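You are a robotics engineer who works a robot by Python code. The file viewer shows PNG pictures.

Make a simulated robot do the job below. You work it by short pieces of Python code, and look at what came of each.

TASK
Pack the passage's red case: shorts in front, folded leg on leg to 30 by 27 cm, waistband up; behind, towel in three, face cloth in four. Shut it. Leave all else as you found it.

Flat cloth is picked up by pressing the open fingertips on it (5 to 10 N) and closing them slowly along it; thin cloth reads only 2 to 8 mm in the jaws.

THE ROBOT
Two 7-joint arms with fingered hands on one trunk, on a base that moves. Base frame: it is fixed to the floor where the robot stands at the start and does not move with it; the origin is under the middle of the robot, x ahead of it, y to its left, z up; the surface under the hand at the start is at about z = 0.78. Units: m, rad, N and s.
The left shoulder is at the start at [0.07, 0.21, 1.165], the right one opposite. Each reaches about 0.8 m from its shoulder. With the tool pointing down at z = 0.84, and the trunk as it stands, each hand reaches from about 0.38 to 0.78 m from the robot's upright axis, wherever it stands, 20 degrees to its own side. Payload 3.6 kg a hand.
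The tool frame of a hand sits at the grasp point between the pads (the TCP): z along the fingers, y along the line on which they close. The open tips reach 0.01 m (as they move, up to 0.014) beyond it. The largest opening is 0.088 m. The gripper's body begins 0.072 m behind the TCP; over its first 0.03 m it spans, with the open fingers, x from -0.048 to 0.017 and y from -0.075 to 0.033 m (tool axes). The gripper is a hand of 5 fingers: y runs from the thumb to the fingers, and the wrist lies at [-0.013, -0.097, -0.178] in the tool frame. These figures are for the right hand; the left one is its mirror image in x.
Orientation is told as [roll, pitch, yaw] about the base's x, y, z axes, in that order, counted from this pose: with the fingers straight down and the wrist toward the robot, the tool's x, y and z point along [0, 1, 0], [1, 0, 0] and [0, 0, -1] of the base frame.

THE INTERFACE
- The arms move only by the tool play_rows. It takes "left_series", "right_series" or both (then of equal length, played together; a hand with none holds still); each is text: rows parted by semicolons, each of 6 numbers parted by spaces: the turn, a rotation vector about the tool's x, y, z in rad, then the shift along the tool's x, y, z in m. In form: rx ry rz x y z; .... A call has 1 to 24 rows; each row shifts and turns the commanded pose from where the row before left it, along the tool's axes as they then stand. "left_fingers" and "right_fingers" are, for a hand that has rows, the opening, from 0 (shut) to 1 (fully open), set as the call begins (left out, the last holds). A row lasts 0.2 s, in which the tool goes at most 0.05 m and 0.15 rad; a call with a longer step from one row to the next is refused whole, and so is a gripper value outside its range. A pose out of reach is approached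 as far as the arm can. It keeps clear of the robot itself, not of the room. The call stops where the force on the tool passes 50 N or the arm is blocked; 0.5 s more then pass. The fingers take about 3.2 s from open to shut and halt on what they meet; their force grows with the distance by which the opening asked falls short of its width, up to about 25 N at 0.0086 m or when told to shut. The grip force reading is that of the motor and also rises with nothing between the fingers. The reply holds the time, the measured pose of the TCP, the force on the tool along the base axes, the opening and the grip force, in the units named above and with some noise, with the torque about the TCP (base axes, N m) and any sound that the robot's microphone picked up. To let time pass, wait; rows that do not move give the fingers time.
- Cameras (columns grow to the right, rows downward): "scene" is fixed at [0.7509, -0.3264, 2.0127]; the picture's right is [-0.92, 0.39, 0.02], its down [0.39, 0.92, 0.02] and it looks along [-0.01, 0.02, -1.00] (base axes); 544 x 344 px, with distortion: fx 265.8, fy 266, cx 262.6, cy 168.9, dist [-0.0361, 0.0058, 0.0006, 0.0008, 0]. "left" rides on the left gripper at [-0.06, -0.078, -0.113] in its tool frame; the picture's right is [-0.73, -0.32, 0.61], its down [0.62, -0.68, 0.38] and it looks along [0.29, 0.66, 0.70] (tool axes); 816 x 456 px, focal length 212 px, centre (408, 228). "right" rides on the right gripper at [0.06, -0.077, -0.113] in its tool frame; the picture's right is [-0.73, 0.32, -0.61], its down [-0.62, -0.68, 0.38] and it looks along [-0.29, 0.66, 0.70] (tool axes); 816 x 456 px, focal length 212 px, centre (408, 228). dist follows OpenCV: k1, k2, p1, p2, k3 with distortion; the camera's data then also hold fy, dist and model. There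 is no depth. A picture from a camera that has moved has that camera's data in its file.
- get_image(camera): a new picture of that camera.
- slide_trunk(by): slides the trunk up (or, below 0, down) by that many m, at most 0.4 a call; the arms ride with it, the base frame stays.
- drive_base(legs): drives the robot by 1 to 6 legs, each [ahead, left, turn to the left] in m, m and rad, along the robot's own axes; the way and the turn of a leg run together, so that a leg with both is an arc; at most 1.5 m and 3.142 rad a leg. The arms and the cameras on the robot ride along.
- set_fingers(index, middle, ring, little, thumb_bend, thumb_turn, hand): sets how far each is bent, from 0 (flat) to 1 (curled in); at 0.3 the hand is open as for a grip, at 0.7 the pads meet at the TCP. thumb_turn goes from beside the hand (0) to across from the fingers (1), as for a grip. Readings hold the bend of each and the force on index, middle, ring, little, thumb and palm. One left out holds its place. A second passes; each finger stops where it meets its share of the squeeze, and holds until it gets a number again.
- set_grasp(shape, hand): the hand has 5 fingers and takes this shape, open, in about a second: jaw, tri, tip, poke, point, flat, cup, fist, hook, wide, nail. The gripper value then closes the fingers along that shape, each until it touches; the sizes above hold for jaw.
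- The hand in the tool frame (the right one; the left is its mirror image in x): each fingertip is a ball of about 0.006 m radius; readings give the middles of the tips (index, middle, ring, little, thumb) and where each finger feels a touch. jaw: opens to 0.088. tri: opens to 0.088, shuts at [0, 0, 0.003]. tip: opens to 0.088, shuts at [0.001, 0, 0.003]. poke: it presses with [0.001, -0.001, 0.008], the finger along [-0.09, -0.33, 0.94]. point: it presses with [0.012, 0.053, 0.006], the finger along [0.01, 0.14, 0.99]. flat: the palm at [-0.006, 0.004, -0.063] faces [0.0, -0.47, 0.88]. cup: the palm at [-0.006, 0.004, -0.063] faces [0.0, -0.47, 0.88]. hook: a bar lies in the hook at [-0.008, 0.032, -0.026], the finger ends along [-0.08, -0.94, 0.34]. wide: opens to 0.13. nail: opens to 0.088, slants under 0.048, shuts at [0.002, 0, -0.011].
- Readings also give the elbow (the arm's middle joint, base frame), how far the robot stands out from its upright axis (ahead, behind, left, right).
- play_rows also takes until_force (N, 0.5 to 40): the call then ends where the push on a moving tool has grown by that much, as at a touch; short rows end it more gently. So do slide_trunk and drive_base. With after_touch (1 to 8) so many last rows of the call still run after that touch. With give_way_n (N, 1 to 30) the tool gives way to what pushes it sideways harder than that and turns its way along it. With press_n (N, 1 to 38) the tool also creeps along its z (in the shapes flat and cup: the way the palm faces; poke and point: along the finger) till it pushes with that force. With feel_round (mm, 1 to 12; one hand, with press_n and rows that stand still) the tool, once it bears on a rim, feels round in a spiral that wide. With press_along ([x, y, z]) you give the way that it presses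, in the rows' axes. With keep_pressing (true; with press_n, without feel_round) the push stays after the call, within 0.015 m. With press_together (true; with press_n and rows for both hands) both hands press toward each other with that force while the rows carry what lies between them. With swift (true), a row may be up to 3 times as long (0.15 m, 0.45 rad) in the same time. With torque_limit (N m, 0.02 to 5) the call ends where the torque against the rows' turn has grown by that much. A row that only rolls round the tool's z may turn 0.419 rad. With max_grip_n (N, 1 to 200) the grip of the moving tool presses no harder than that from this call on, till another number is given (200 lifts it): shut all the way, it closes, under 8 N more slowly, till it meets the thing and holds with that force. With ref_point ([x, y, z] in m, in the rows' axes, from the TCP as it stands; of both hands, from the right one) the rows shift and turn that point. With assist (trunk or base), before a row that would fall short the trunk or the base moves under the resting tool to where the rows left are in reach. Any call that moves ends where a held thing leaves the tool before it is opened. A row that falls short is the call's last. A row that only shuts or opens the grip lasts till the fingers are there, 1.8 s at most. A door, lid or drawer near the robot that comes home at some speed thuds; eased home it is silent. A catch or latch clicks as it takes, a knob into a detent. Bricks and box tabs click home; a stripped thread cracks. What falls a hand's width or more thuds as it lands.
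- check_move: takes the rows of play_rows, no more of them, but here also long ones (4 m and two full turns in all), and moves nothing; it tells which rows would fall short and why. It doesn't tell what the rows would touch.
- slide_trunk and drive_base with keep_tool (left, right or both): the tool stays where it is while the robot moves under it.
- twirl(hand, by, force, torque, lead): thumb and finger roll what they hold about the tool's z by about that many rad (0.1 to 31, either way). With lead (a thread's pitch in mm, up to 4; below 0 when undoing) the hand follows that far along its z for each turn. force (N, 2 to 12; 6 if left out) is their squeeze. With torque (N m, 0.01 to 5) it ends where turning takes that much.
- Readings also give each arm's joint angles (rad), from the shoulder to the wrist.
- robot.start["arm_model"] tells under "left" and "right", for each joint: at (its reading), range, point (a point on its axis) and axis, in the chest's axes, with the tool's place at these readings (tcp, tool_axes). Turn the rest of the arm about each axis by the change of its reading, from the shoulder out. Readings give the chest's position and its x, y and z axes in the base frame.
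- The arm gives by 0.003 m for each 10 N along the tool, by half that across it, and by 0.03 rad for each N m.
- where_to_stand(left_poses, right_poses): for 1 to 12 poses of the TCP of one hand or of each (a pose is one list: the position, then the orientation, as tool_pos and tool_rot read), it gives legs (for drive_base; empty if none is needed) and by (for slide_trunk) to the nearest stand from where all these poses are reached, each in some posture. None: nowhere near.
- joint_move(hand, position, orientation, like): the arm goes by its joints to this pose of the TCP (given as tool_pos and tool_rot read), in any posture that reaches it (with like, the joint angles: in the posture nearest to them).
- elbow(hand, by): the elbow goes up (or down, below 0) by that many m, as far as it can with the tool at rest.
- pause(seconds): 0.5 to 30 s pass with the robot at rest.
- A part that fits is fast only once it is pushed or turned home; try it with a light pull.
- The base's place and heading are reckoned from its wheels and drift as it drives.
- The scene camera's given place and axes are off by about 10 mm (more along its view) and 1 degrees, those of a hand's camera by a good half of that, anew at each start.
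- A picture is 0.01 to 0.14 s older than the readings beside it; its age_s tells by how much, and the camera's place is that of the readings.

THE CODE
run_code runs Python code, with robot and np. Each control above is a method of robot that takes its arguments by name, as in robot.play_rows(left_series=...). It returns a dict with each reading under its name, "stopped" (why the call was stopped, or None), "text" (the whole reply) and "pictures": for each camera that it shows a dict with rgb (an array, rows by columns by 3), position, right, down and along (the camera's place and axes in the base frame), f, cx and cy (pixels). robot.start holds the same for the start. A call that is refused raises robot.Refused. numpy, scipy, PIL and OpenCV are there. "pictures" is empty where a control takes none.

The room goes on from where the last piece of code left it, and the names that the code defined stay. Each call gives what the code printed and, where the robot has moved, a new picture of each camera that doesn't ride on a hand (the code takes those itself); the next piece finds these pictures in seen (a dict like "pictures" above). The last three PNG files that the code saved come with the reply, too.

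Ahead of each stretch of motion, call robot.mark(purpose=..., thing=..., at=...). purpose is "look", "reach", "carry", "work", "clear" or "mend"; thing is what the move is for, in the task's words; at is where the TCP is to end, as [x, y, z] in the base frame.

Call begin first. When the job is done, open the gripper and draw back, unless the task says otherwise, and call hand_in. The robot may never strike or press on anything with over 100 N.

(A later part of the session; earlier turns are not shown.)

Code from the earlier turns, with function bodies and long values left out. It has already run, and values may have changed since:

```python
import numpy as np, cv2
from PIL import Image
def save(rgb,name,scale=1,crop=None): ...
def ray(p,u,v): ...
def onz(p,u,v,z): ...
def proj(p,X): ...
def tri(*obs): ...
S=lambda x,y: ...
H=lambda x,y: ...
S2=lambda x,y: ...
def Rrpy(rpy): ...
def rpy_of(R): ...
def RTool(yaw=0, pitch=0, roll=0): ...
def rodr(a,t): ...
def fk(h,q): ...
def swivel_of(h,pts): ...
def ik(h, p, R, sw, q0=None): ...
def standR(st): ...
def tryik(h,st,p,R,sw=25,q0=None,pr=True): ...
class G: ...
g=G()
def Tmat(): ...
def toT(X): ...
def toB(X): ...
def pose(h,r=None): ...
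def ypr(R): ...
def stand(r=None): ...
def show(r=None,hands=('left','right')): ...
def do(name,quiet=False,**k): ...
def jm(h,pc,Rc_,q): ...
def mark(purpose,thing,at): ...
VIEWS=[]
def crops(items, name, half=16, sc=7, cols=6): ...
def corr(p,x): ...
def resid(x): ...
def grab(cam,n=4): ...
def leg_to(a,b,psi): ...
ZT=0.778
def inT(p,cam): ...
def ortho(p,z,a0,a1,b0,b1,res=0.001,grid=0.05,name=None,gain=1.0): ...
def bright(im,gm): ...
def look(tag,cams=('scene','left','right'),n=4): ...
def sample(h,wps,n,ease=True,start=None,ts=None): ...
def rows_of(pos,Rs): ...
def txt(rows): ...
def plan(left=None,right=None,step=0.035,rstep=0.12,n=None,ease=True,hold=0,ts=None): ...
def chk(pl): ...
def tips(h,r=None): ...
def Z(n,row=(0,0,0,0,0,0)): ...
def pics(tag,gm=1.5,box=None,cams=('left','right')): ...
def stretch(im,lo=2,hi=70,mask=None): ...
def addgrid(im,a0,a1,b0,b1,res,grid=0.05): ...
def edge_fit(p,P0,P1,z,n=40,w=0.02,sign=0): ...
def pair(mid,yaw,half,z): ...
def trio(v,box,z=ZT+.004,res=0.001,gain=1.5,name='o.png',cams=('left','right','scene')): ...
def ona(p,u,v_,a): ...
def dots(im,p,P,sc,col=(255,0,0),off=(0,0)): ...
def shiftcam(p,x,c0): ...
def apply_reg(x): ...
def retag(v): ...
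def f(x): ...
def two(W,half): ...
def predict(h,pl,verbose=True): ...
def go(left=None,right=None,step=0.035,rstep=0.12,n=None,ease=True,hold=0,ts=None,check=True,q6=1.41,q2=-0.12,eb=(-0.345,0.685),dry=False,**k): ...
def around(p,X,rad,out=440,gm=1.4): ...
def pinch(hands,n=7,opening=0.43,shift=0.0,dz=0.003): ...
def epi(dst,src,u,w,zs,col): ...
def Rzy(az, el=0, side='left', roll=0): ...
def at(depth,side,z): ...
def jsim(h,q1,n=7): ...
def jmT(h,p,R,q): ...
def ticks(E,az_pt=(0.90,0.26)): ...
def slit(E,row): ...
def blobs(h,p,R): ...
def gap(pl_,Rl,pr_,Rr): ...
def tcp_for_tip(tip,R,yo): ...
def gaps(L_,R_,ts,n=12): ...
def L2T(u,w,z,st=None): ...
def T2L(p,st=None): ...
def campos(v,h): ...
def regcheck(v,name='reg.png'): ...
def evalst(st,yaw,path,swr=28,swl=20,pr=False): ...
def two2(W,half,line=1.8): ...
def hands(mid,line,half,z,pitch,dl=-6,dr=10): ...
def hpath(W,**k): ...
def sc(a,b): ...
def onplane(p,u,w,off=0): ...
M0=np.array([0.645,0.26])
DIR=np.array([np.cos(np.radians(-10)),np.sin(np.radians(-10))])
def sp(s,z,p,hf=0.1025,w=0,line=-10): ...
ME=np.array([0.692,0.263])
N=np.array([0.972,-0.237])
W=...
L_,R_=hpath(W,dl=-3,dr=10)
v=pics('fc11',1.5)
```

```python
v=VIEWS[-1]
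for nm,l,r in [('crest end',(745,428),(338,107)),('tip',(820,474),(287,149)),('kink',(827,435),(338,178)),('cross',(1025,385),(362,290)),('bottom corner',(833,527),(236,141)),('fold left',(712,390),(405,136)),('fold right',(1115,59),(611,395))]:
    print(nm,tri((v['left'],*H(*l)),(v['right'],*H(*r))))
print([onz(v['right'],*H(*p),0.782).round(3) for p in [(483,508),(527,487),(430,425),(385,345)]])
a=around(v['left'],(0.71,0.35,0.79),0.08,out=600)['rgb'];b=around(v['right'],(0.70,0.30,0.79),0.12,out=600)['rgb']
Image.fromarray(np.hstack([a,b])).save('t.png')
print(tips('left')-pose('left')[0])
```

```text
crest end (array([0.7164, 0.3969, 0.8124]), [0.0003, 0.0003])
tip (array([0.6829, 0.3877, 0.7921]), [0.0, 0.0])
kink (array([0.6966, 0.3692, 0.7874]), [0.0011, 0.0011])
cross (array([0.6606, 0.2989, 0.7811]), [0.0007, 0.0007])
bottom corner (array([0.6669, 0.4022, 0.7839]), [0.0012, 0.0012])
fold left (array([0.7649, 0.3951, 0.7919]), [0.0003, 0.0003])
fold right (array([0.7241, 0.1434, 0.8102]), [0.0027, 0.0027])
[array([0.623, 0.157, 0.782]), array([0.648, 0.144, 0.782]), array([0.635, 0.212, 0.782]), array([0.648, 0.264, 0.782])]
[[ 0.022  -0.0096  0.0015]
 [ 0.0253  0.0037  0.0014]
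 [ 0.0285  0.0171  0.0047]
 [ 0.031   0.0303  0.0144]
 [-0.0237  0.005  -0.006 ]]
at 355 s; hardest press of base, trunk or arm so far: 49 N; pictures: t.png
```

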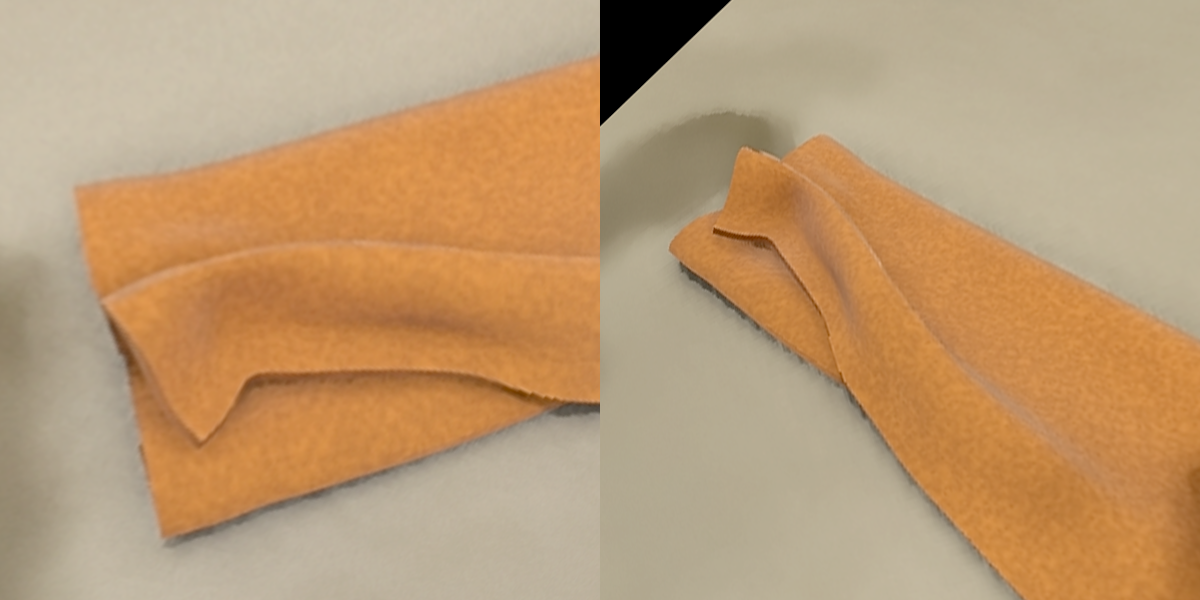

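```python
mark('work','face cloth',(0.622,0.192,0.79))
go(right=[((0.615,0.188,0.835),RTool(-1,4)),((0.590,0.196,0.806),RTool(-7,0)),((0.588,0.196,0.794),RTool(-7,-2))],n=8)
print(tips('right').round(3))
r=do('play_rows',right_series=Z(1,(0,0,0,0,0,0.002))+'; '+Z(9,(0,0,0,0,0.0037,0))+'; '+Z(1),press_n=1.5)
print(tips('right').round(3))
v=pics('fc12',1.5)
trio(v,(0.58,0.86,0.07,0.46),z=ZT+0.006,res=0.0007,name='t.png')
```

```text
pred r q6 max 1.23 q2 min 0.24 q4 1.58..1.66 elb b -0.02..0.02 zmin 0.98 sw end 32 q end [ 0.36  0.24 -0.88  1.58 -0.03 -1.22  0.87]
check: every row is in reach
t 357.2 stopped: None stand [ 0.115  0.312 -9.967  1.261]
  l [0.7201 0.4202 0.8993] [-12.   10.    0.1] F [-0.   0.6  0. ] w 0.0365 gf 0.0 ff [0.0, 0.0, 0.1, 0.0, 0.1, 0.1] 
     elb [0.348 0.601 0.999] sw 32 q [ 0.31  0.42 -0.35  1.73  0.21 -1.09  0.39]
  r [0.5876 0.1963 0.7946] [-7.1 -2.3  0.3] F [-0.3  0.4  0.5] w 0.0365 gf 0.1 ff [0.1, 0.1, 0.1, 0.0, 0.0, 0.0] 
     elb [0.26  0.02  0.985] sw 32 q [ 0.37  0.24 -0.88  1.58 -0.02 -1.22  0.87]
  > right joints allow a turn about the tool's z of: [0.349, -2.269] | hardest press of base, trunk or arm so far: 49 N | stops so far: 1
[[0.612 0.198 0.791]
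 [0.61  0.184 0.791]
 [0.609 0.17  0.794]
 [0.609 0.157 0.803]
 [0.563 0.199 0.794]]
t 359.8 stopped: None stand [ 0.114  0.312 -9.97   1.261]
  l [0.7198 0.4203 0.8993] [-12.   10.1   0.1] F [0.  0.5 0.2] w 0.0365 gf 0.0 ff [0.0, 0.0, 0.0, 0.1, 0.0, 0.0] 
     elb [0.349 0.601 0.999] sw 32 q [ 0.31  0.42 -0.35  1.73  0.21 -1.09  0.39]
  r [0.62   0.1926 0.7913] [-7.1 -2.1  0.4] F [-2.  -0.1  2.9] w 0.0363 gf 0.0 ff [2.7, 0.0, 0.0, 0.0, 0.1, 0.1] 
     elb [0.282 0.03  0.993] sw 33 q [ 0.44  0.19 -0.86  1.44  0.02 -1.15  0.83]
  > right joints allow a turn about the tool's z of: [0.524, -1.92] | hardest press of base, trunk or arm so far: 49 N | stops so far: 1
[[0.644 0.195 0.787]
 [0.643 0.181 0.788]
 [0.642 0.166 0.791]
 [0.642 0.153 0.8  ]
 [0.596 0.195 0.79 ]]
at 360 s; hardest press of base, trunk or arm so far: 49 N; pictures: scene, l.png, r.png, t.png
```

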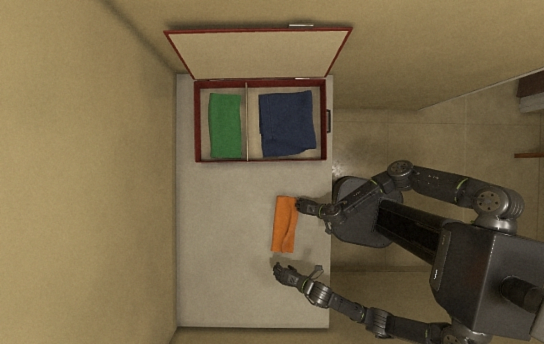

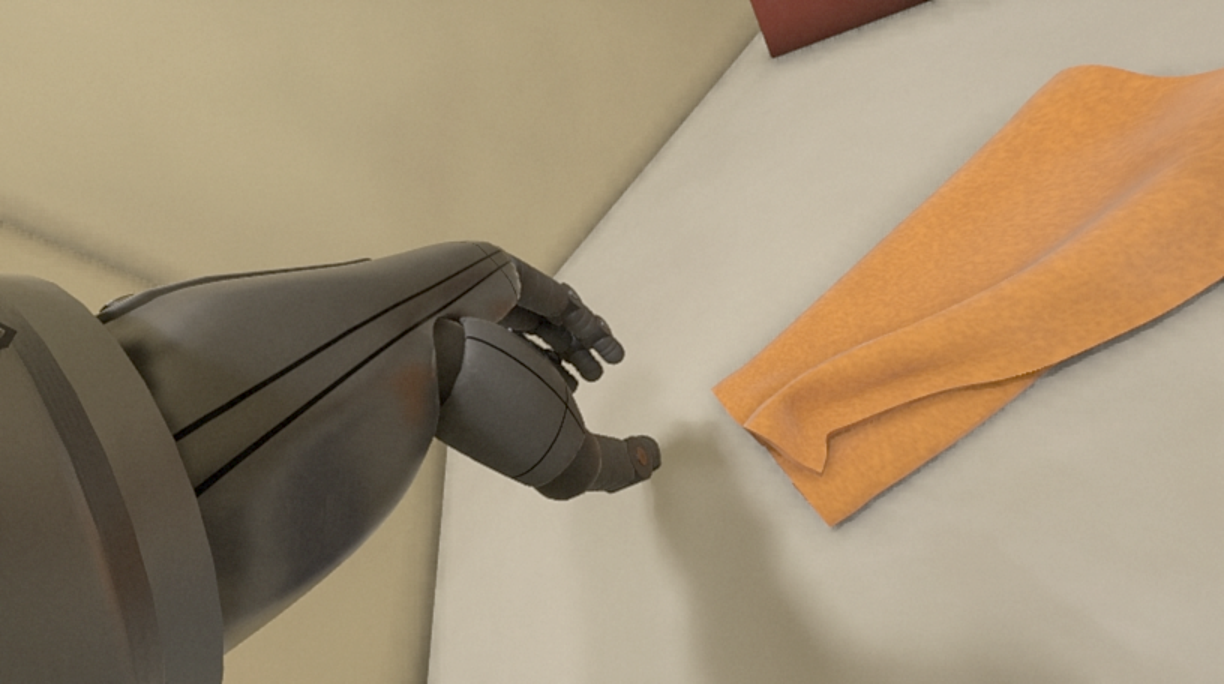

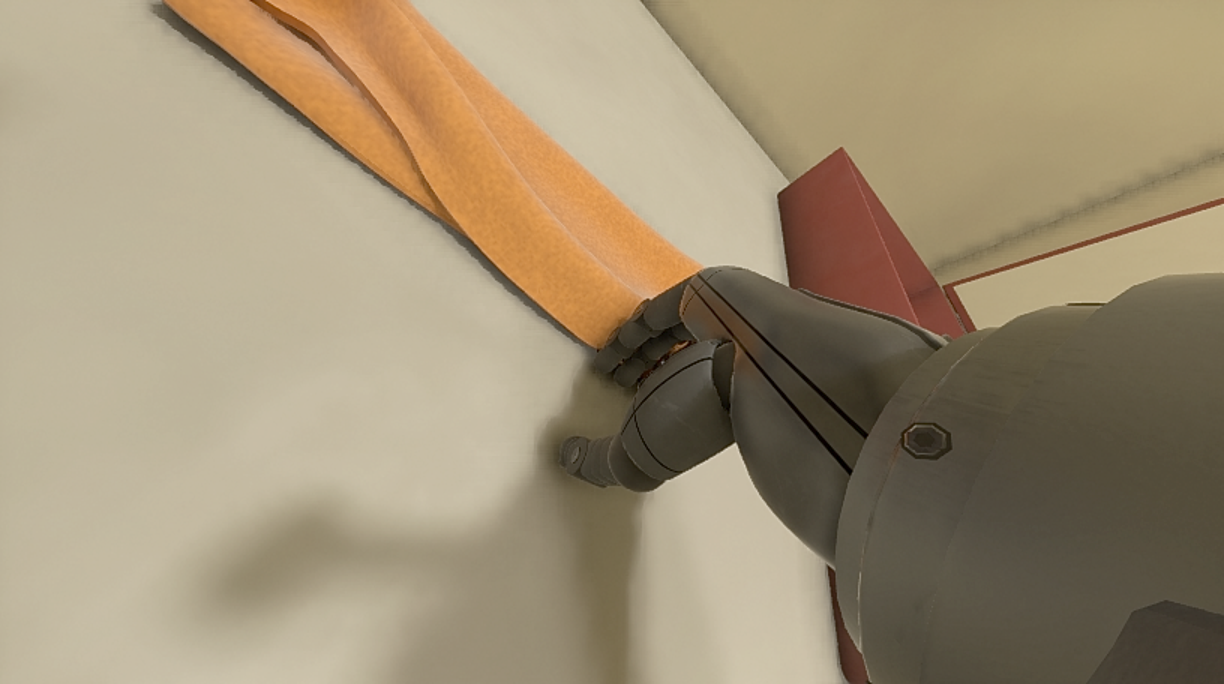

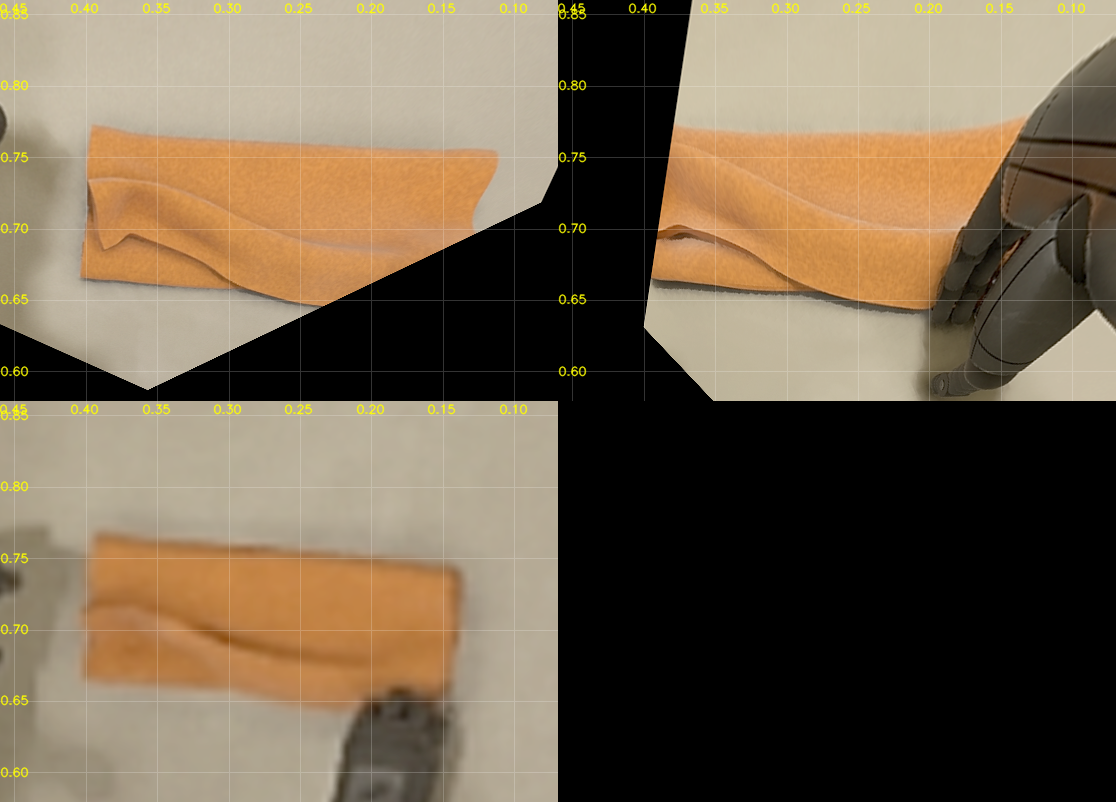

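```python
PM=np.array([0.701,0.27,0.797])
for st in [(0.40,0.14,0,1.26),(0.38,0.12,5,1.26),(0.38,0.12,5,1.32),(0.30,0.18,8,1.26)]:
    print(st)
    q,e,_=tryik('right',st,PM,RTool(85.5),55,[0.5,0.6,-1.0,1.8,0.8,-0.8,-0.5])
    tryik('right',st,PM,RTool(85.5),35,q)
    tryik('right',st,(0.80,-0.10,1.02),RTool(0,28),30)
    tryik('right',st,(1.035,-0.17,0.83),RTool(0,15),30)
```

```text
(0.4, 0.14, 0, 1.26)
r [0.701 0.27  0.797] err 0.000 sw 55 elb [ 0.66 -0.11  1.02] wr [0.71 0.17 0.97] q [ 0.67  0.23 -1.54  1.67  0.7  -0.84 -0.03]
r [0.701 0.27  0.797] err 0.000 sw 35 elb [ 0.6  -0.1   0.98] wr [0.71 0.17 0.97] q [ 0.42  0.19 -1.25  1.67  0.63 -1.01 -0.29]
r [ 0.8  -0.1   1.02] err 0.041 sw 30 elb [ 0.39 -0.19  0.99] wr [ 0.65 -0.13  1.11] q [-0.37  0.4   0.12  2.49  0.23 -0.97  0.27]
r [ 1.035 -0.17   0.83 ] err 0.000 sw 30 elb [ 0.6  -0.18  1.01] wr [ 0.9  -0.18  0.98] q [ 0.4   0.39 -0.2   1.2   0.39 -0.65  0.06]
(0.38, 0.12, 5, 1.26)
r [0.701 0.27  0.797] err 0.000 sw 55 elb [ 0.66 -0.11  1.02] wr [0.71 0.17 0.97] q [ 0.67  0.24 -1.48  1.63  0.71 -0.84 -0.02]
r [0.701 0.27  0.797] err 0.000 sw 35 elb [ 0.6  -0.1   0.99] wr [0.71 0.17 0.97] q [ 0.42  0.19 -1.18  1.63  0.63 -1.   -0.28]
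r [ 0.8  -0.1   1.02] err 0.041 sw 30 elb [ 0.4  -0.21  0.99] wr [ 0.65 -0.13  1.11] q [-0.37  0.39  0.12  2.49  0.12 -0.98  0.36]
r [ 1.035 -0.17   0.83 ] err 0.000 sw 30 elb [ 0.6  -0.19  1.01] wr [ 0.9  -0.18  0.98] q [ 0.37  0.41 -0.14  1.21  0.34 -0.65  0.11]
(0.38, 0.12, 5, 1.32)
r [0.701 0.27  0.797] err 0.000 sw 55 elb [ 0.65 -0.1   1.07] wr [0.71 0.17 0.97] q [ 0.61  0.19 -1.52  1.41  0.72 -0.67 -0.12]
r [0.701 0.27  0.797] err 0.000 sw 35 elb [ 0.59 -0.09  1.04] wr [0.71 0.17 0.97] q [ 0.39  0.15 -1.22  1.41  0.66 -0.82 -0.39]
r [ 0.8  -0.1   1.02] err 0.000 sw 30 elb [ 0.36 -0.2   1.06] wr [ 0.63 -0.11  1.13] q [-0.5   0.37  0.04  2.47 -0.07 -0.87  0.45]
r [ 1.035 -0.17   0.83 ] err 0.000 sw 30 elb [ 0.62 -0.17  1.07] wr [ 0.9  -0.18  0.98] q [ 0.42  0.36 -0.18  0.94  0.39 -0.43  0.03]
(0.3, 0.18, 8, 1.26)
r [0.701 0.27  0.797] err 0.000 sw 55 elb [ 0.58 -0.09  1.03] wr [0.71 0.17 0.97] q [ 0.6   0.4  -1.21  1.58  0.94 -0.86 -0.4 ]
r [0.701 0.27  0.797] err 0.000 sw 35 elb [ 0.53 -0.06  0.99] wr [0.71 0.17 0.97] q [ 0.38  0.28 -0.89  1.58  0.81 -1.06 -0.59]
r [ 0.8  -0.1   1.02] err 0.000 sw 30 elb [ 0.38 -0.16  0.98] wr [ 0.63 -0.11  1.13] q [-0.22  0.42  0.33  2.35  0.33 -1.07  0.22]
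r [ 1.035 -0.17   0.83 ] err 0.000 sw 30 elb [ 0.63 -0.11  1.09] wr [ 0.9  -0.18  0.98] q [ 0.82  0.45 -0.21  0.4   0.92 -0.39 -0.54]
at 360 s; hardest press of base, trunk or arm so far: 49 N; pictures: none, as the robot has not moved
```

```python
mark('reach','face cloth',PM)
pr_=pose('right')[0]
go(right=[(pr_+[-0.004,0,0.025],RTool(-3,0)),((0.655,0.22,0.86),RTool(25,2)),((0.69,0.245,0.865),RTool(55,2))],right_fingers=0.5)
print('gap',gap(*pose('left'),*pose('right')))
ST=(0.335,0.13,8,1.26)
r=do('drive_base',legs=[leg_to(*ST[:3])],keep_tool='right');print(r['stands out'])
v=pics('fc13',1.5)
trio(v,(0.58,0.86,0.07,0.46),z=ZT+0.006,res=0.0007,name='t.png')
```

```text
pred r q6 max 1.18 q2 min 0.17 q4 1.06..1.60 elb b -0.00..0.02 zmin 0.99 sw end 50 q end [ 0.86  0.17 -1.01  1.06  1.11 -0.92 -0.55]
check: every row is in reach
t 362.8 stopped: None stand [ 0.116  0.312 -9.967  1.261]
  l [0.72   0.4203 0.8992] [-12.   10.    0.1] F [0.4 0.5 0. ] w 0.0365 gf 0.0 ff [0.0, 0.0, 0.1, 0.0, 0.0, 0.0] 
     elb [0.347 0.602 0.999] sw 32 q [ 0.31  0.42 -0.35  1.73  0.21 -1.09  0.39]
  r [0.6908 0.2451 0.8648] [55.1  1.6  0. ] F [-0.2  0.2  0. ] w 0.0439 gf 0.1 ff [0.1, 0.0, 0.0, 0.0, 0.0, 0.0] 
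     elb [0.378 0.027 1.071] sw 48 q [ 0.85  0.16 -0.99  1.06  1.09 -0.94 -0.56]
  > right joints allow a turn about the tool's z of: [1.396, -0.524] | hardest press of base, trunk or arm so far: 49 N | stops so far: 1
gap 0.11840667537304536
t 369.2 stopped: None stand [0.331 0.135 8.024 1.261]
  l [0.8734 0.425  0.8994] [ 6.  10.1  0.1] F [ 0.1  0.2 -0.2] w 0.0365 gf 0.0 ff [0.0, 0.0, 0.0, 0.0, 0.0, 0.0] 
     elb [0.464 0.482 0.999] sw 32 q [ 0.31  0.42 -0.35  1.73  0.21 -1.09  0.39]
  r [0.6879 0.2491 0.8641] [55.4  1.7 -0.1] F [-1.  -0.3  0.3] w 0.0439 gf 0.1 ff [0.1, 0.1, 0.0, 0.0, 0.1, 0.0] 
     elb [ 0.56  -0.12   0.988] sw 35 q [ 0.38  0.32 -1.1   1.98  0.25 -1.21  0.39]
  > hardest press of base, trunk or arm so far: 49 N | stops so far: 1
[0.63, 0.27, 0.4, 0.35]
at 369 s; hardest press of base, trunk or arm so far: 49 N; pictures: scene, l.png, r.png, t.png
```

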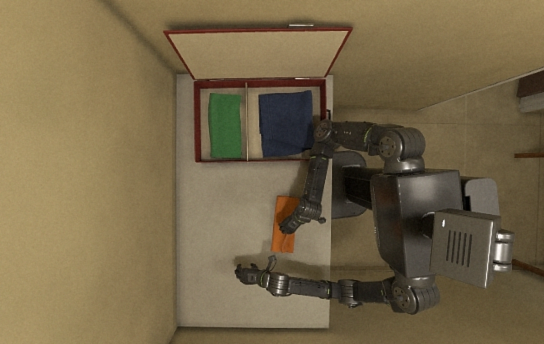

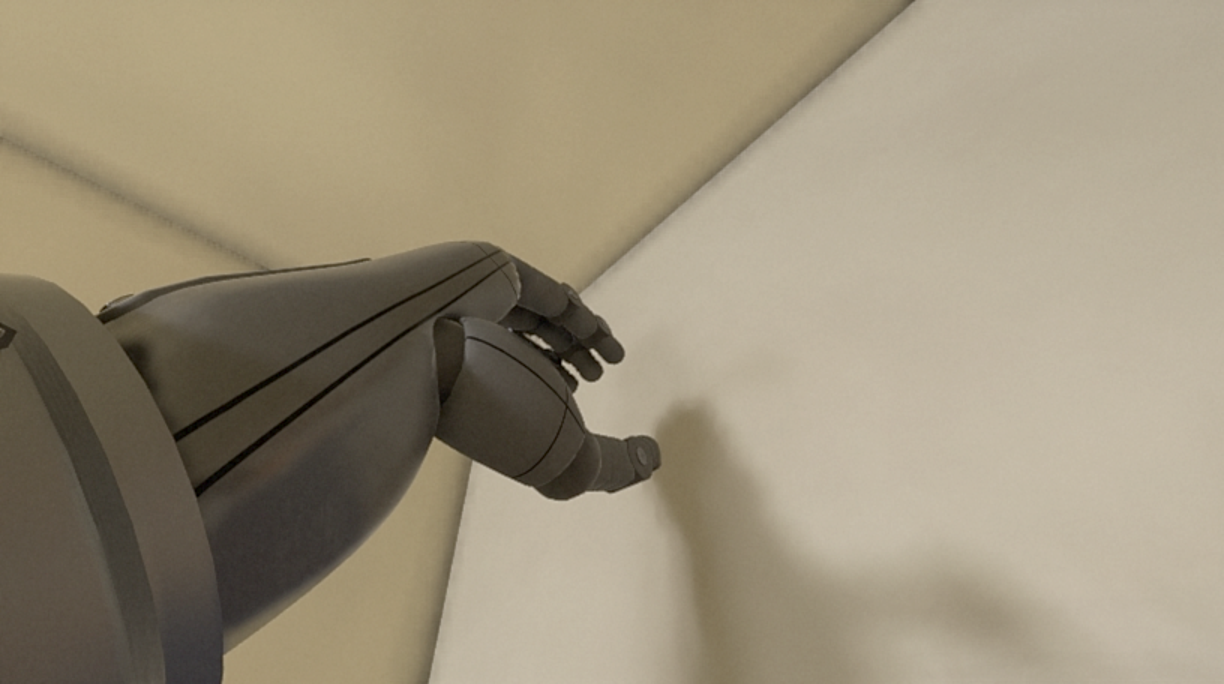

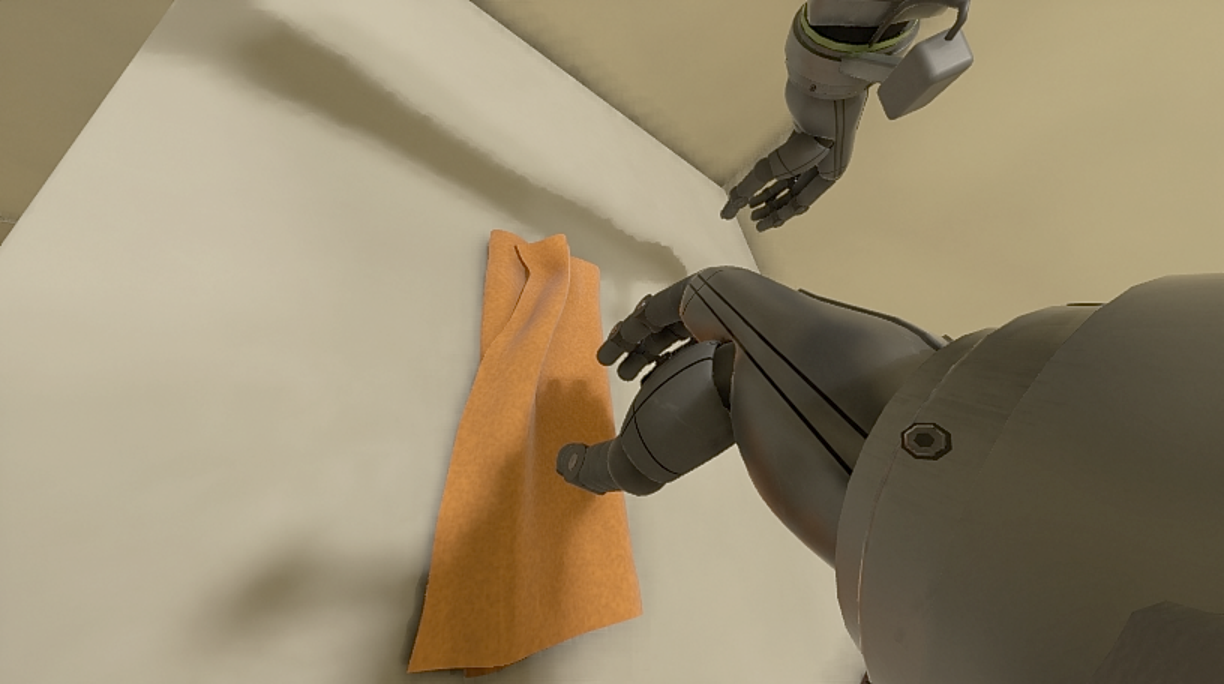

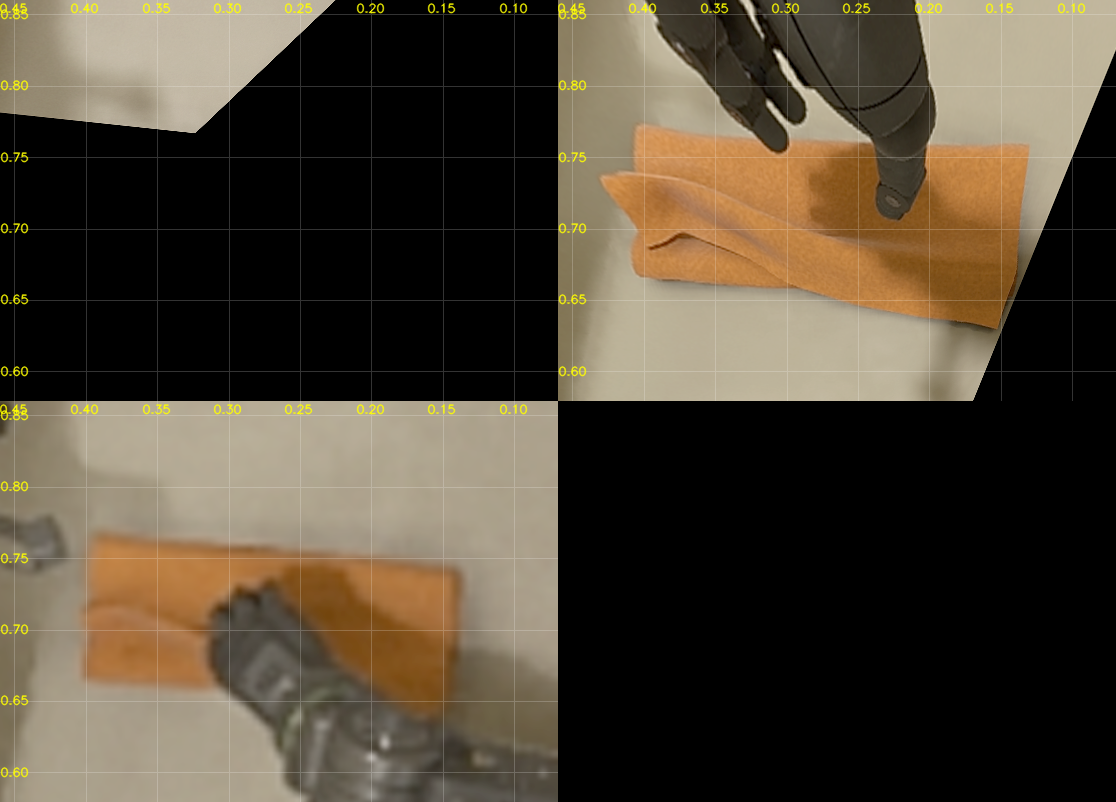

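```python
go(right=[((0.699,0.267,0.828),RTool(80,0)),((0.700,0.270,0.803),RTool(85,0))],n=8)
print(tips('right').round(3))
pinch(('right',),n=8,opening=0.5)
v=pics('fc14',1.5,(0.55,0.9,0.05,0.5),cams=('right',))
```

```text
pred r q6 max 1.19 q2 min 0.30 q4 1.61..1.96 elb b -0.12..-0.10 zmin 0.99 sw end 49 q end [ 0.58  0.3  -1.25  1.61  0.78 -0.91 -0.23]
check: every row is in reach
t 371.6 stopped: None stand [0.331 0.135 8.024 1.261]
  l [0.8736 0.4249 0.8992] [ 6.  10.   0.1] F [-0.1  0.4 -0.3] w 0.0365 gf 0.0 ff [0.1, 0.0, 0.1, 0.0, 0.0, 0.0] 
     elb [0.464 0.482 0.998] sw 32 q [ 0.31  0.42 -0.35  1.73  0.21 -1.09  0.39]
  r [0.7001 0.2699 0.8031] [84.8  0.1  0.1] F [-0.4 -0.1  0.8] w 0.0439 gf 0.1 ff [0.0, 0.0, 0.0, 0.0, 0.0, 0.0] 
     elb [ 0.606 -0.104  1.013] sw 49 q [ 0.57  0.3  -1.24  1.61  0.78 -0.91 -0.24]
  > right joints allow a turn about the tool's z of: [1.396, -1.92] | hardest press of base, trunk or arm so far: 49 N | stops so far: 1
[[0.698 0.298 0.801]
 [0.712 0.297 0.801]
 [0.726 0.295 0.804]
 [0.739 0.296 0.814]
 [0.698 0.241 0.801]]
touch z [np.float64(0.7949)] [array([-1.9, -0.1,  9.1])]
t 378.0 stopped: None stand [0.331 0.135 8.024 1.261]
  l [0.8735 0.4248 0.8993] [ 6.  10.   0.1] F [ 0.1  0.3 -0.5] w 0.0365 gf 0.1 ff [0.0, 0.1, 0.0, 0.0, 0.0, 0.0] 
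     elb [0.464 0.482 0.999] sw 32 q [ 0.31  0.42 -0.35  1.73  0.21 -1.09  0.39]
  r [0.7008 0.2703 0.7958] [84.7  0.2 -0.1] F [1.5 0.2 7.3] w 0.0 gf 25.1 ff [0.0, 0.1, 0.0, 0.0, 0.0, 0.0] 
     elb [ 0.604 -0.102  1.011] sw 48 q [ 0.56  0.29 -1.24  1.58  0.78 -0.89 -0.25]
  > right joints allow a turn about the tool's z of: [1.396, -1.745] | hardest press of base, trunk or arm so far: 49 N | stops so far: 1
at 378 s; hardest press of base, trunk or arm so far: 49 N; pictures: scene, r.png, o.png
```

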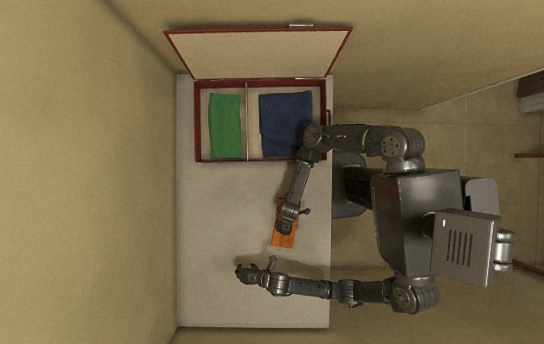

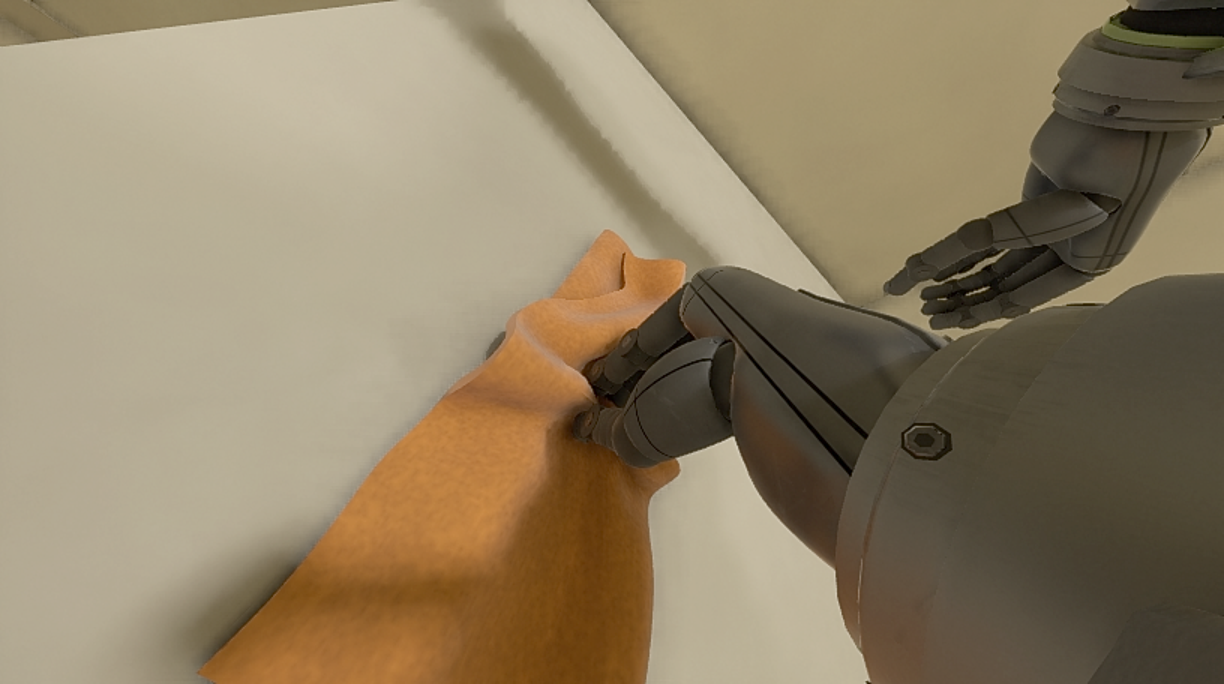

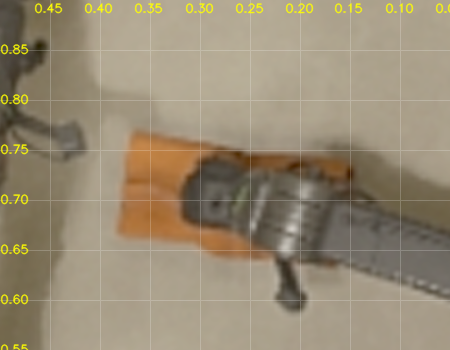

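```python
mark('carry','face cloth',(1.035,-0.17,0.83))
go(right=[((0.702,0.268,0.85),RTool(84,0)),((0.725,0.245,0.96),RTool(76,6))],n=9,hold=2)
v=pics('fc15',1.5,(0.55,0.9,0.05,0.5),cams=('right','left'))
```

```text
pred r q6 max 1.17 q2 min 0.30 q4 1.62..2.03 elb b -0.14..-0.10 zmin 1.01 sw end 49 q end [ 0.68  0.43 -1.04  2.03  0.81 -1.17  0.05]
check: every row is in reach
t 380.3 stopped: None stand [0.332 0.135 8.024 1.261]
  l [0.8736 0.4247 0.8993] [ 6.  10.   0.1] F [ 0.1  0.1 -0.6] w 0.0365 gf 0.0 ff [0.1, 0.1, 0.1, 0.0, 0.0, 0.0] 
     elb [0.464 0.482 0.998] sw 32 q [ 0.31  0.42 -0.35  1.73  0.21 -1.1   0.39]
  r [0.7249 0.2449 0.9573] [76.2  5.7 -0.1] F [-0.5 -0.1 -0.3] w 0.0 gf 25.0 ff [0.0, 0.0, 0.1, 0.1, 0.0, 0.0] 
     elb [ 0.632 -0.141  1.043] sw 49 q [ 0.67  0.42 -1.04  2.02  0.8  -1.18  0.05]
  > right joints allow a turn about the tool's z of: [0.524, -2.967] | hardest press of base, trunk or arm so far: 49 N | stops so far: 1
at 382 s; hardest press of base, trunk or arm so far: 49 N; pictures: scene, r.png, l.png, o.png
```

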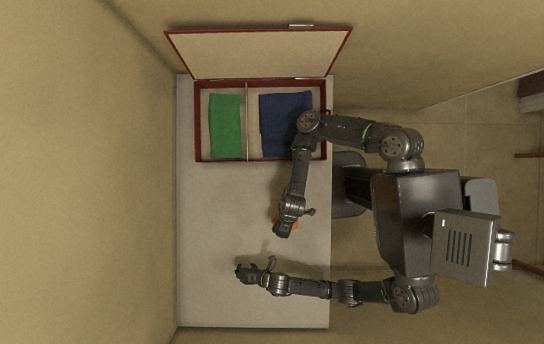

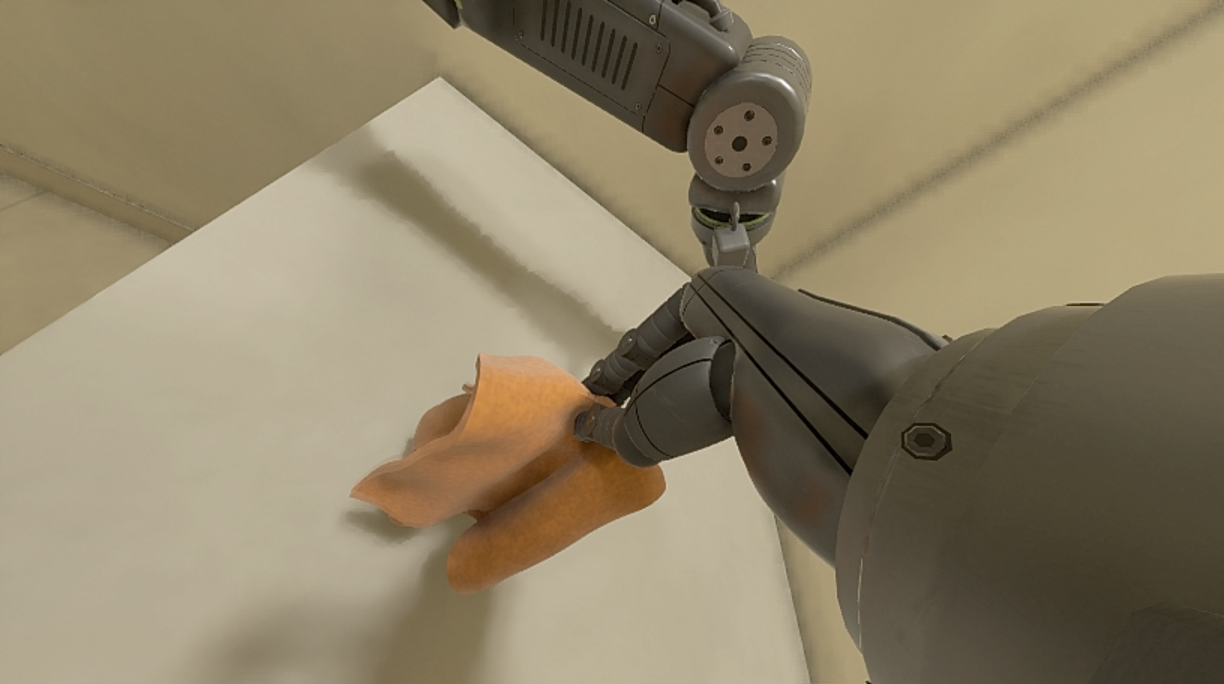

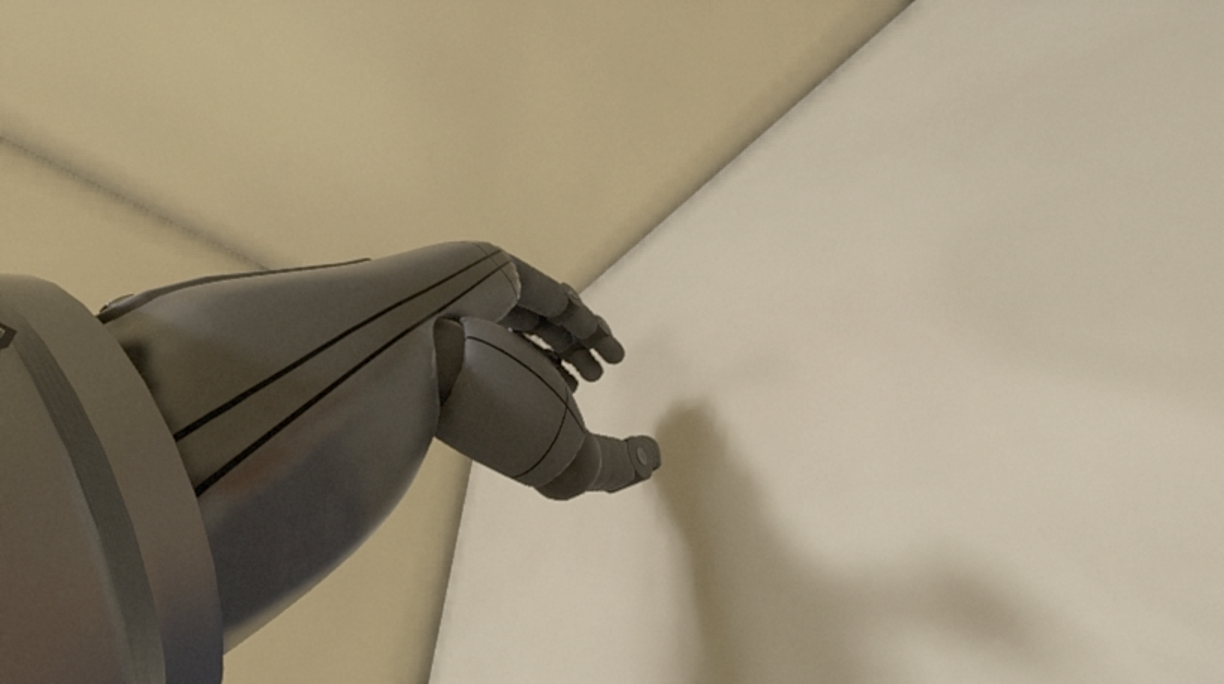

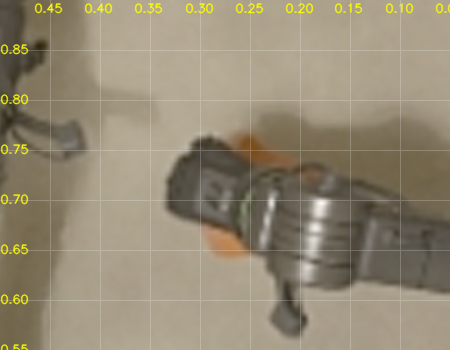

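```python
v=VIEWS[-1]
a=around(v['right'],pose('right')[0]+[0,0,-0.06],0.10,out=800,gm=1.5)['rgb'];Image.fromarray(a).save('t.png')
p,R=pose('right');n=R[:,1].copy();n[2]=0;n/=np.linalg.norm(n);x=np.array([-n[1],n[0],0])
cam=v['right']
for pt in [(478,355),(350,493),(420,527),(470,513),(455,588),(665,480),(412,440),(468,387)]:
    X=onz(cam,*H(*pt),0.85);d=X-cam['position']
    out=[]
    for off in (0,-0.03):
        t=((p-cam['position'])@n+off)/(d@n);Y=cam['position']+t*d-p;out.append((round(Y@x,3),round(Y[2],3)))
    print(pt,'(left, z) at fwd 0 / -0.03',[tuple(map(float,o)) for o in out],'at z=-0.115: fwd,left',[(float(((onz(cam,*H(*pt),p[2]-0.115)-p)@k).round(3))) for k in (n,x)])
```

```text
(478, 355) (left, z) at fwd 0 / -0.03 [(0.052, -0.035), (0.053, 0.012)] at z=-0.115: fwd,left [0.05, 0.051]
(350, 493) (left, z) at fwd 0 / -0.03 [(0.059, -0.529), (0.057, -0.317)] at z=-0.115: fwd,left [-0.059, 0.055]
(420, 527) (left, z) at fwd 0 / -0.03 [(-0.053, -0.521), (-0.017, -0.312)] at z=-0.115: fwd,left [-0.058, 0.016]
(470, 513) (left, z) at fwd 0 / -0.03 [(-0.054, -0.304), (-0.018, -0.167)] at z=-0.115: fwd,left [-0.041, -0.005]
(455, 588) (left, z) at fwd 0 / -0.03 [(-0.372, -1.214), (-0.23, -0.774)] at z=-0.115: fwd,left [-0.075, -0.018]
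(665, 480) (left, z) at fwd 0 / -0.03 [(-0.074, -0.027), (-0.032, 0.018)] at z=-0.115: fwd,left [0.059, -0.158]
(412, 440) (left, z) at fwd 0 / -0.03 [(0.047, -0.191), (0.049, -0.092)] at z=-0.115: fwd,left [-0.023, 0.049]
(468, 387) (left, z) at fwd 0 / -0.03 [(0.045, -0.067), (0.048, -0.009)] at z=-0.115: fwd,left [0.025, 0.042]
at 382 s; hardest press of base, trunk or arm so far: 49 N; pictures: t.png
```

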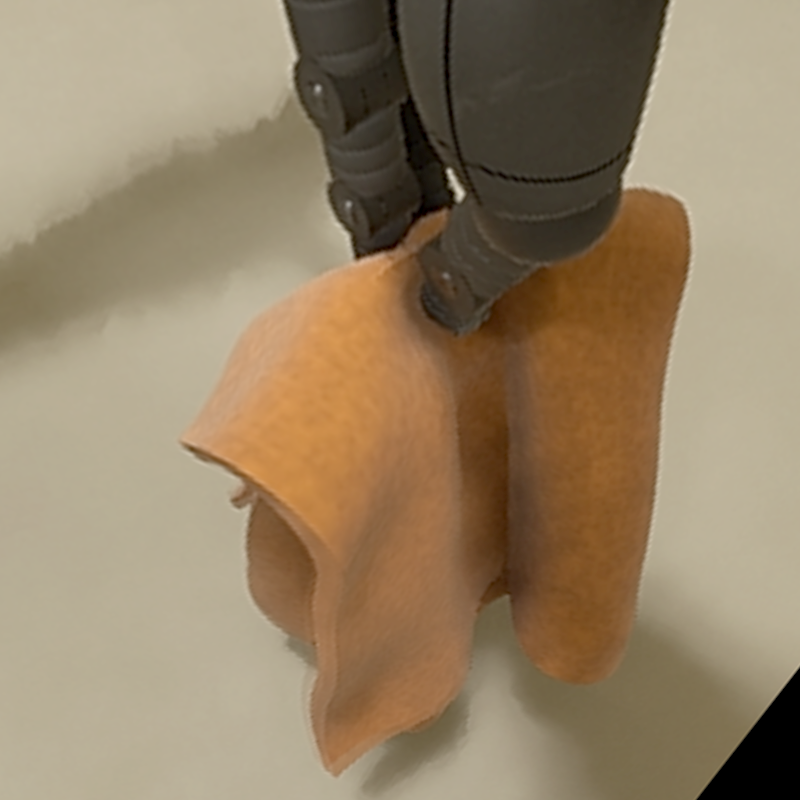

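```python
Wc=[((0.775,0.13,1.025),RTool(52,18)),((0.82,-0.03,1.03),RTool(22,26)),((0.835,-0.15,1.0),RTool(4,26)),((0.865,-0.168,0.955),RTool(1,22))]
Wd=[((0.93,-0.168,0.917),RTool(1,15)),((0.985,-0.168,0.886),RTool(1,8)),((1.018,-0.168,0.856),RTool(1,2)),((1.03,-0.168,0.836),RTool(1,-2))]
go(right=Wc+Wd,dry=True,n=24)
go(right=Wc,eb=(-0.27,0.685))
v=pics('fc16',1.5,(0.6,1.15,-0.42,0.05),cams=('right',))
```

```text
pred r q6 max 1.18 q2 min 0.46 q4 0.76..2.41 elb b -0.35..-0.15 zmin 1.05 sw end 58 q end [ 0.81  0.59 -0.71  0.76  0.83 -0.76  0.13]
check: every row is in reach
dry ['right elbow']
 pred r q6 max 1.18 q2 min 0.46 q4 2.07..2.41 elb b -0.35..-0.15 zmin 1.05 sw end 76 q end [-0.26  1.09 -0.07  2.09  0.2  -0.75  0.99]
check: every row is in reach
Traceback (most recent call last):
  File "code131", line 4, in <module>
    go(right=Wc,eb=(-0.27,0.685))
    ~~^^^^^^^^^^^^^^^^^^^^^^^^^^^
  File "code46", line 24, in go
    if bad: raise RuntimeError(str(bad))
            ^^^^^^^^^^^^^^^^^^^^^^^^^^^^
RuntimeError: ['right elbow']
at 382 s; hardest press of base, trunk or arm so far: 49 N; pictures: scene
```

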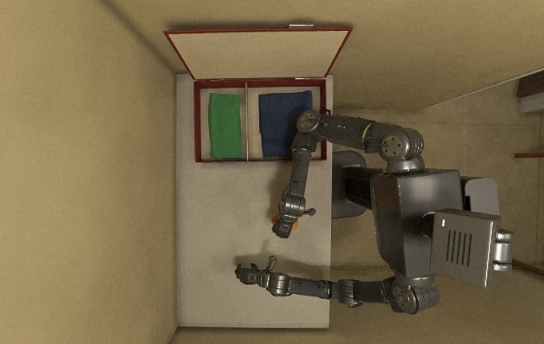

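```python
def tr(W):
    o=predict('right',plan(None,W,n=24),False);print(o[1::2][:,[0,1,2,3,5,7,9]].round(2).T)
Wc=[((0.82,0.19,1.0),RTool(38,12)),((0.88,0.06,1.025),RTool(5,17)),((0.875,-0.09,1.02),RTool(-8,20)),((0.865,-0.168,0.975),RTool(-8,20))]
tr(Wc+Wd)
q0=list(g.last['right_joint angles'])
q,e,_=tryik('right',stand(),*pose('right'),25,q0)
g.last['right_joint angles']=list(q);tr(Wc+Wd)
Wc2=[((0.80,0.15,1.02),RTool(45,18)),((0.86,0.0,1.03),RTool(15,22)),((0.86,-0.13,1.01),RTool(2,24)),((0.865,-0.168,0.965),RTool(1,22))]
tr(Wc2+Wd)
g.last['right_joint angles']=q0
```

```text
[[ 0.63  0.63  0.62  0.62  0.61  0.59  0.55  0.49  0.49  0.55  0.61  0.66]
 [-0.14 -0.14 -0.15 -0.15 -0.17 -0.2  -0.27 -0.33 -0.33 -0.29 -0.25 -0.19]
 [ 1.04  1.04  1.04  1.04  1.04  1.04  1.06  1.11  1.11  1.09  1.09  1.1 ]
 [47.78 46.44 45.01 43.64 43.9  45.96 54.35 69.83 74.75 69.52 63.56 58.38]
 [ 0.42  0.43  0.44  0.45  0.5   0.61  0.83  1.08  1.1   0.96  0.79  0.6 ]
 [ 2.03  2.05  2.07  2.09  2.11  2.17  2.24  2.21  2.02  1.63  1.23  0.76]
 [-1.19 -1.23 -1.28 -1.36 -1.44 -1.49 -1.4  -1.13 -0.89 -0.76 -0.77 -0.75]]
r [0.725 0.245 0.957] err 0.000 sw 28 elb [ 0.58 -0.09  0.99] wr [0.71 0.13 1.12] q [ 0.42  0.23 -0.75  2.01  0.69 -1.39 -0.2 ]
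[[ 0.58  0.58  0.57  0.57  0.57  0.55  0.52  0.47  0.46  0.53  0.6   0.65]
 [-0.09 -0.09 -0.09 -0.09 -0.1  -0.12 -0.17 -0.22 -0.23 -0.23 -0.2  -0.16]
 [ 0.99  0.99  0.99  0.99  0.99  0.99  0.99  1.    1.01  1.02  1.04  1.08]
 [26.34 24.85 23.15 21.41 20.92 21.52 26.17 33.99 39.29 40.31 36.88 32.77]
 [ 0.22  0.21  0.2   0.19  0.22  0.28  0.42  0.54  0.59  0.62  0.55  0.45]
 [ 2.02  2.04  2.06  2.08  2.1   2.16  2.23  2.2   2.01  1.61  1.21  0.73]
 [-1.39 -1.39 -1.41 -1.44 -1.48 -1.5  -1.44 -1.25 -1.04 -0.93 -0.92 -0.85]]
[[ 0.57  0.57  0.56  0.54  0.53  0.5   0.47  0.44  0.48  0.55  0.6   0.65]
 [-0.1  -0.11 -0.13 -0.15 -0.17 -0.19 -0.22 -0.23 -0.23 -0.21 -0.18 -0.15]
 [ 0.99  0.99  0.99  0.99  0.99  0.99  1.    1.    1.    1.02  1.04  1.07]
 [27.14 26.63 26.19 25.99 26.78 28.25 33.13 37.87 36.95 34.59 31.71 28.29]
 [ 0.25  0.28  0.32  0.36  0.41  0.45  0.53  0.56  0.56  0.55  0.5   0.42]
 [ 2.07  2.14  2.21  2.26  2.26  2.29  2.27  2.14  1.88  1.54  1.16  0.73]
 [-1.39 -1.38 -1.36 -1.33 -1.31 -1.28 -1.17 -1.   -0.96 -0.96 -0.94 -0.86]]
at 382 s; hardest press of base, trunk or arm so far: 49 N; pictures: none, as the robot has not moved
```

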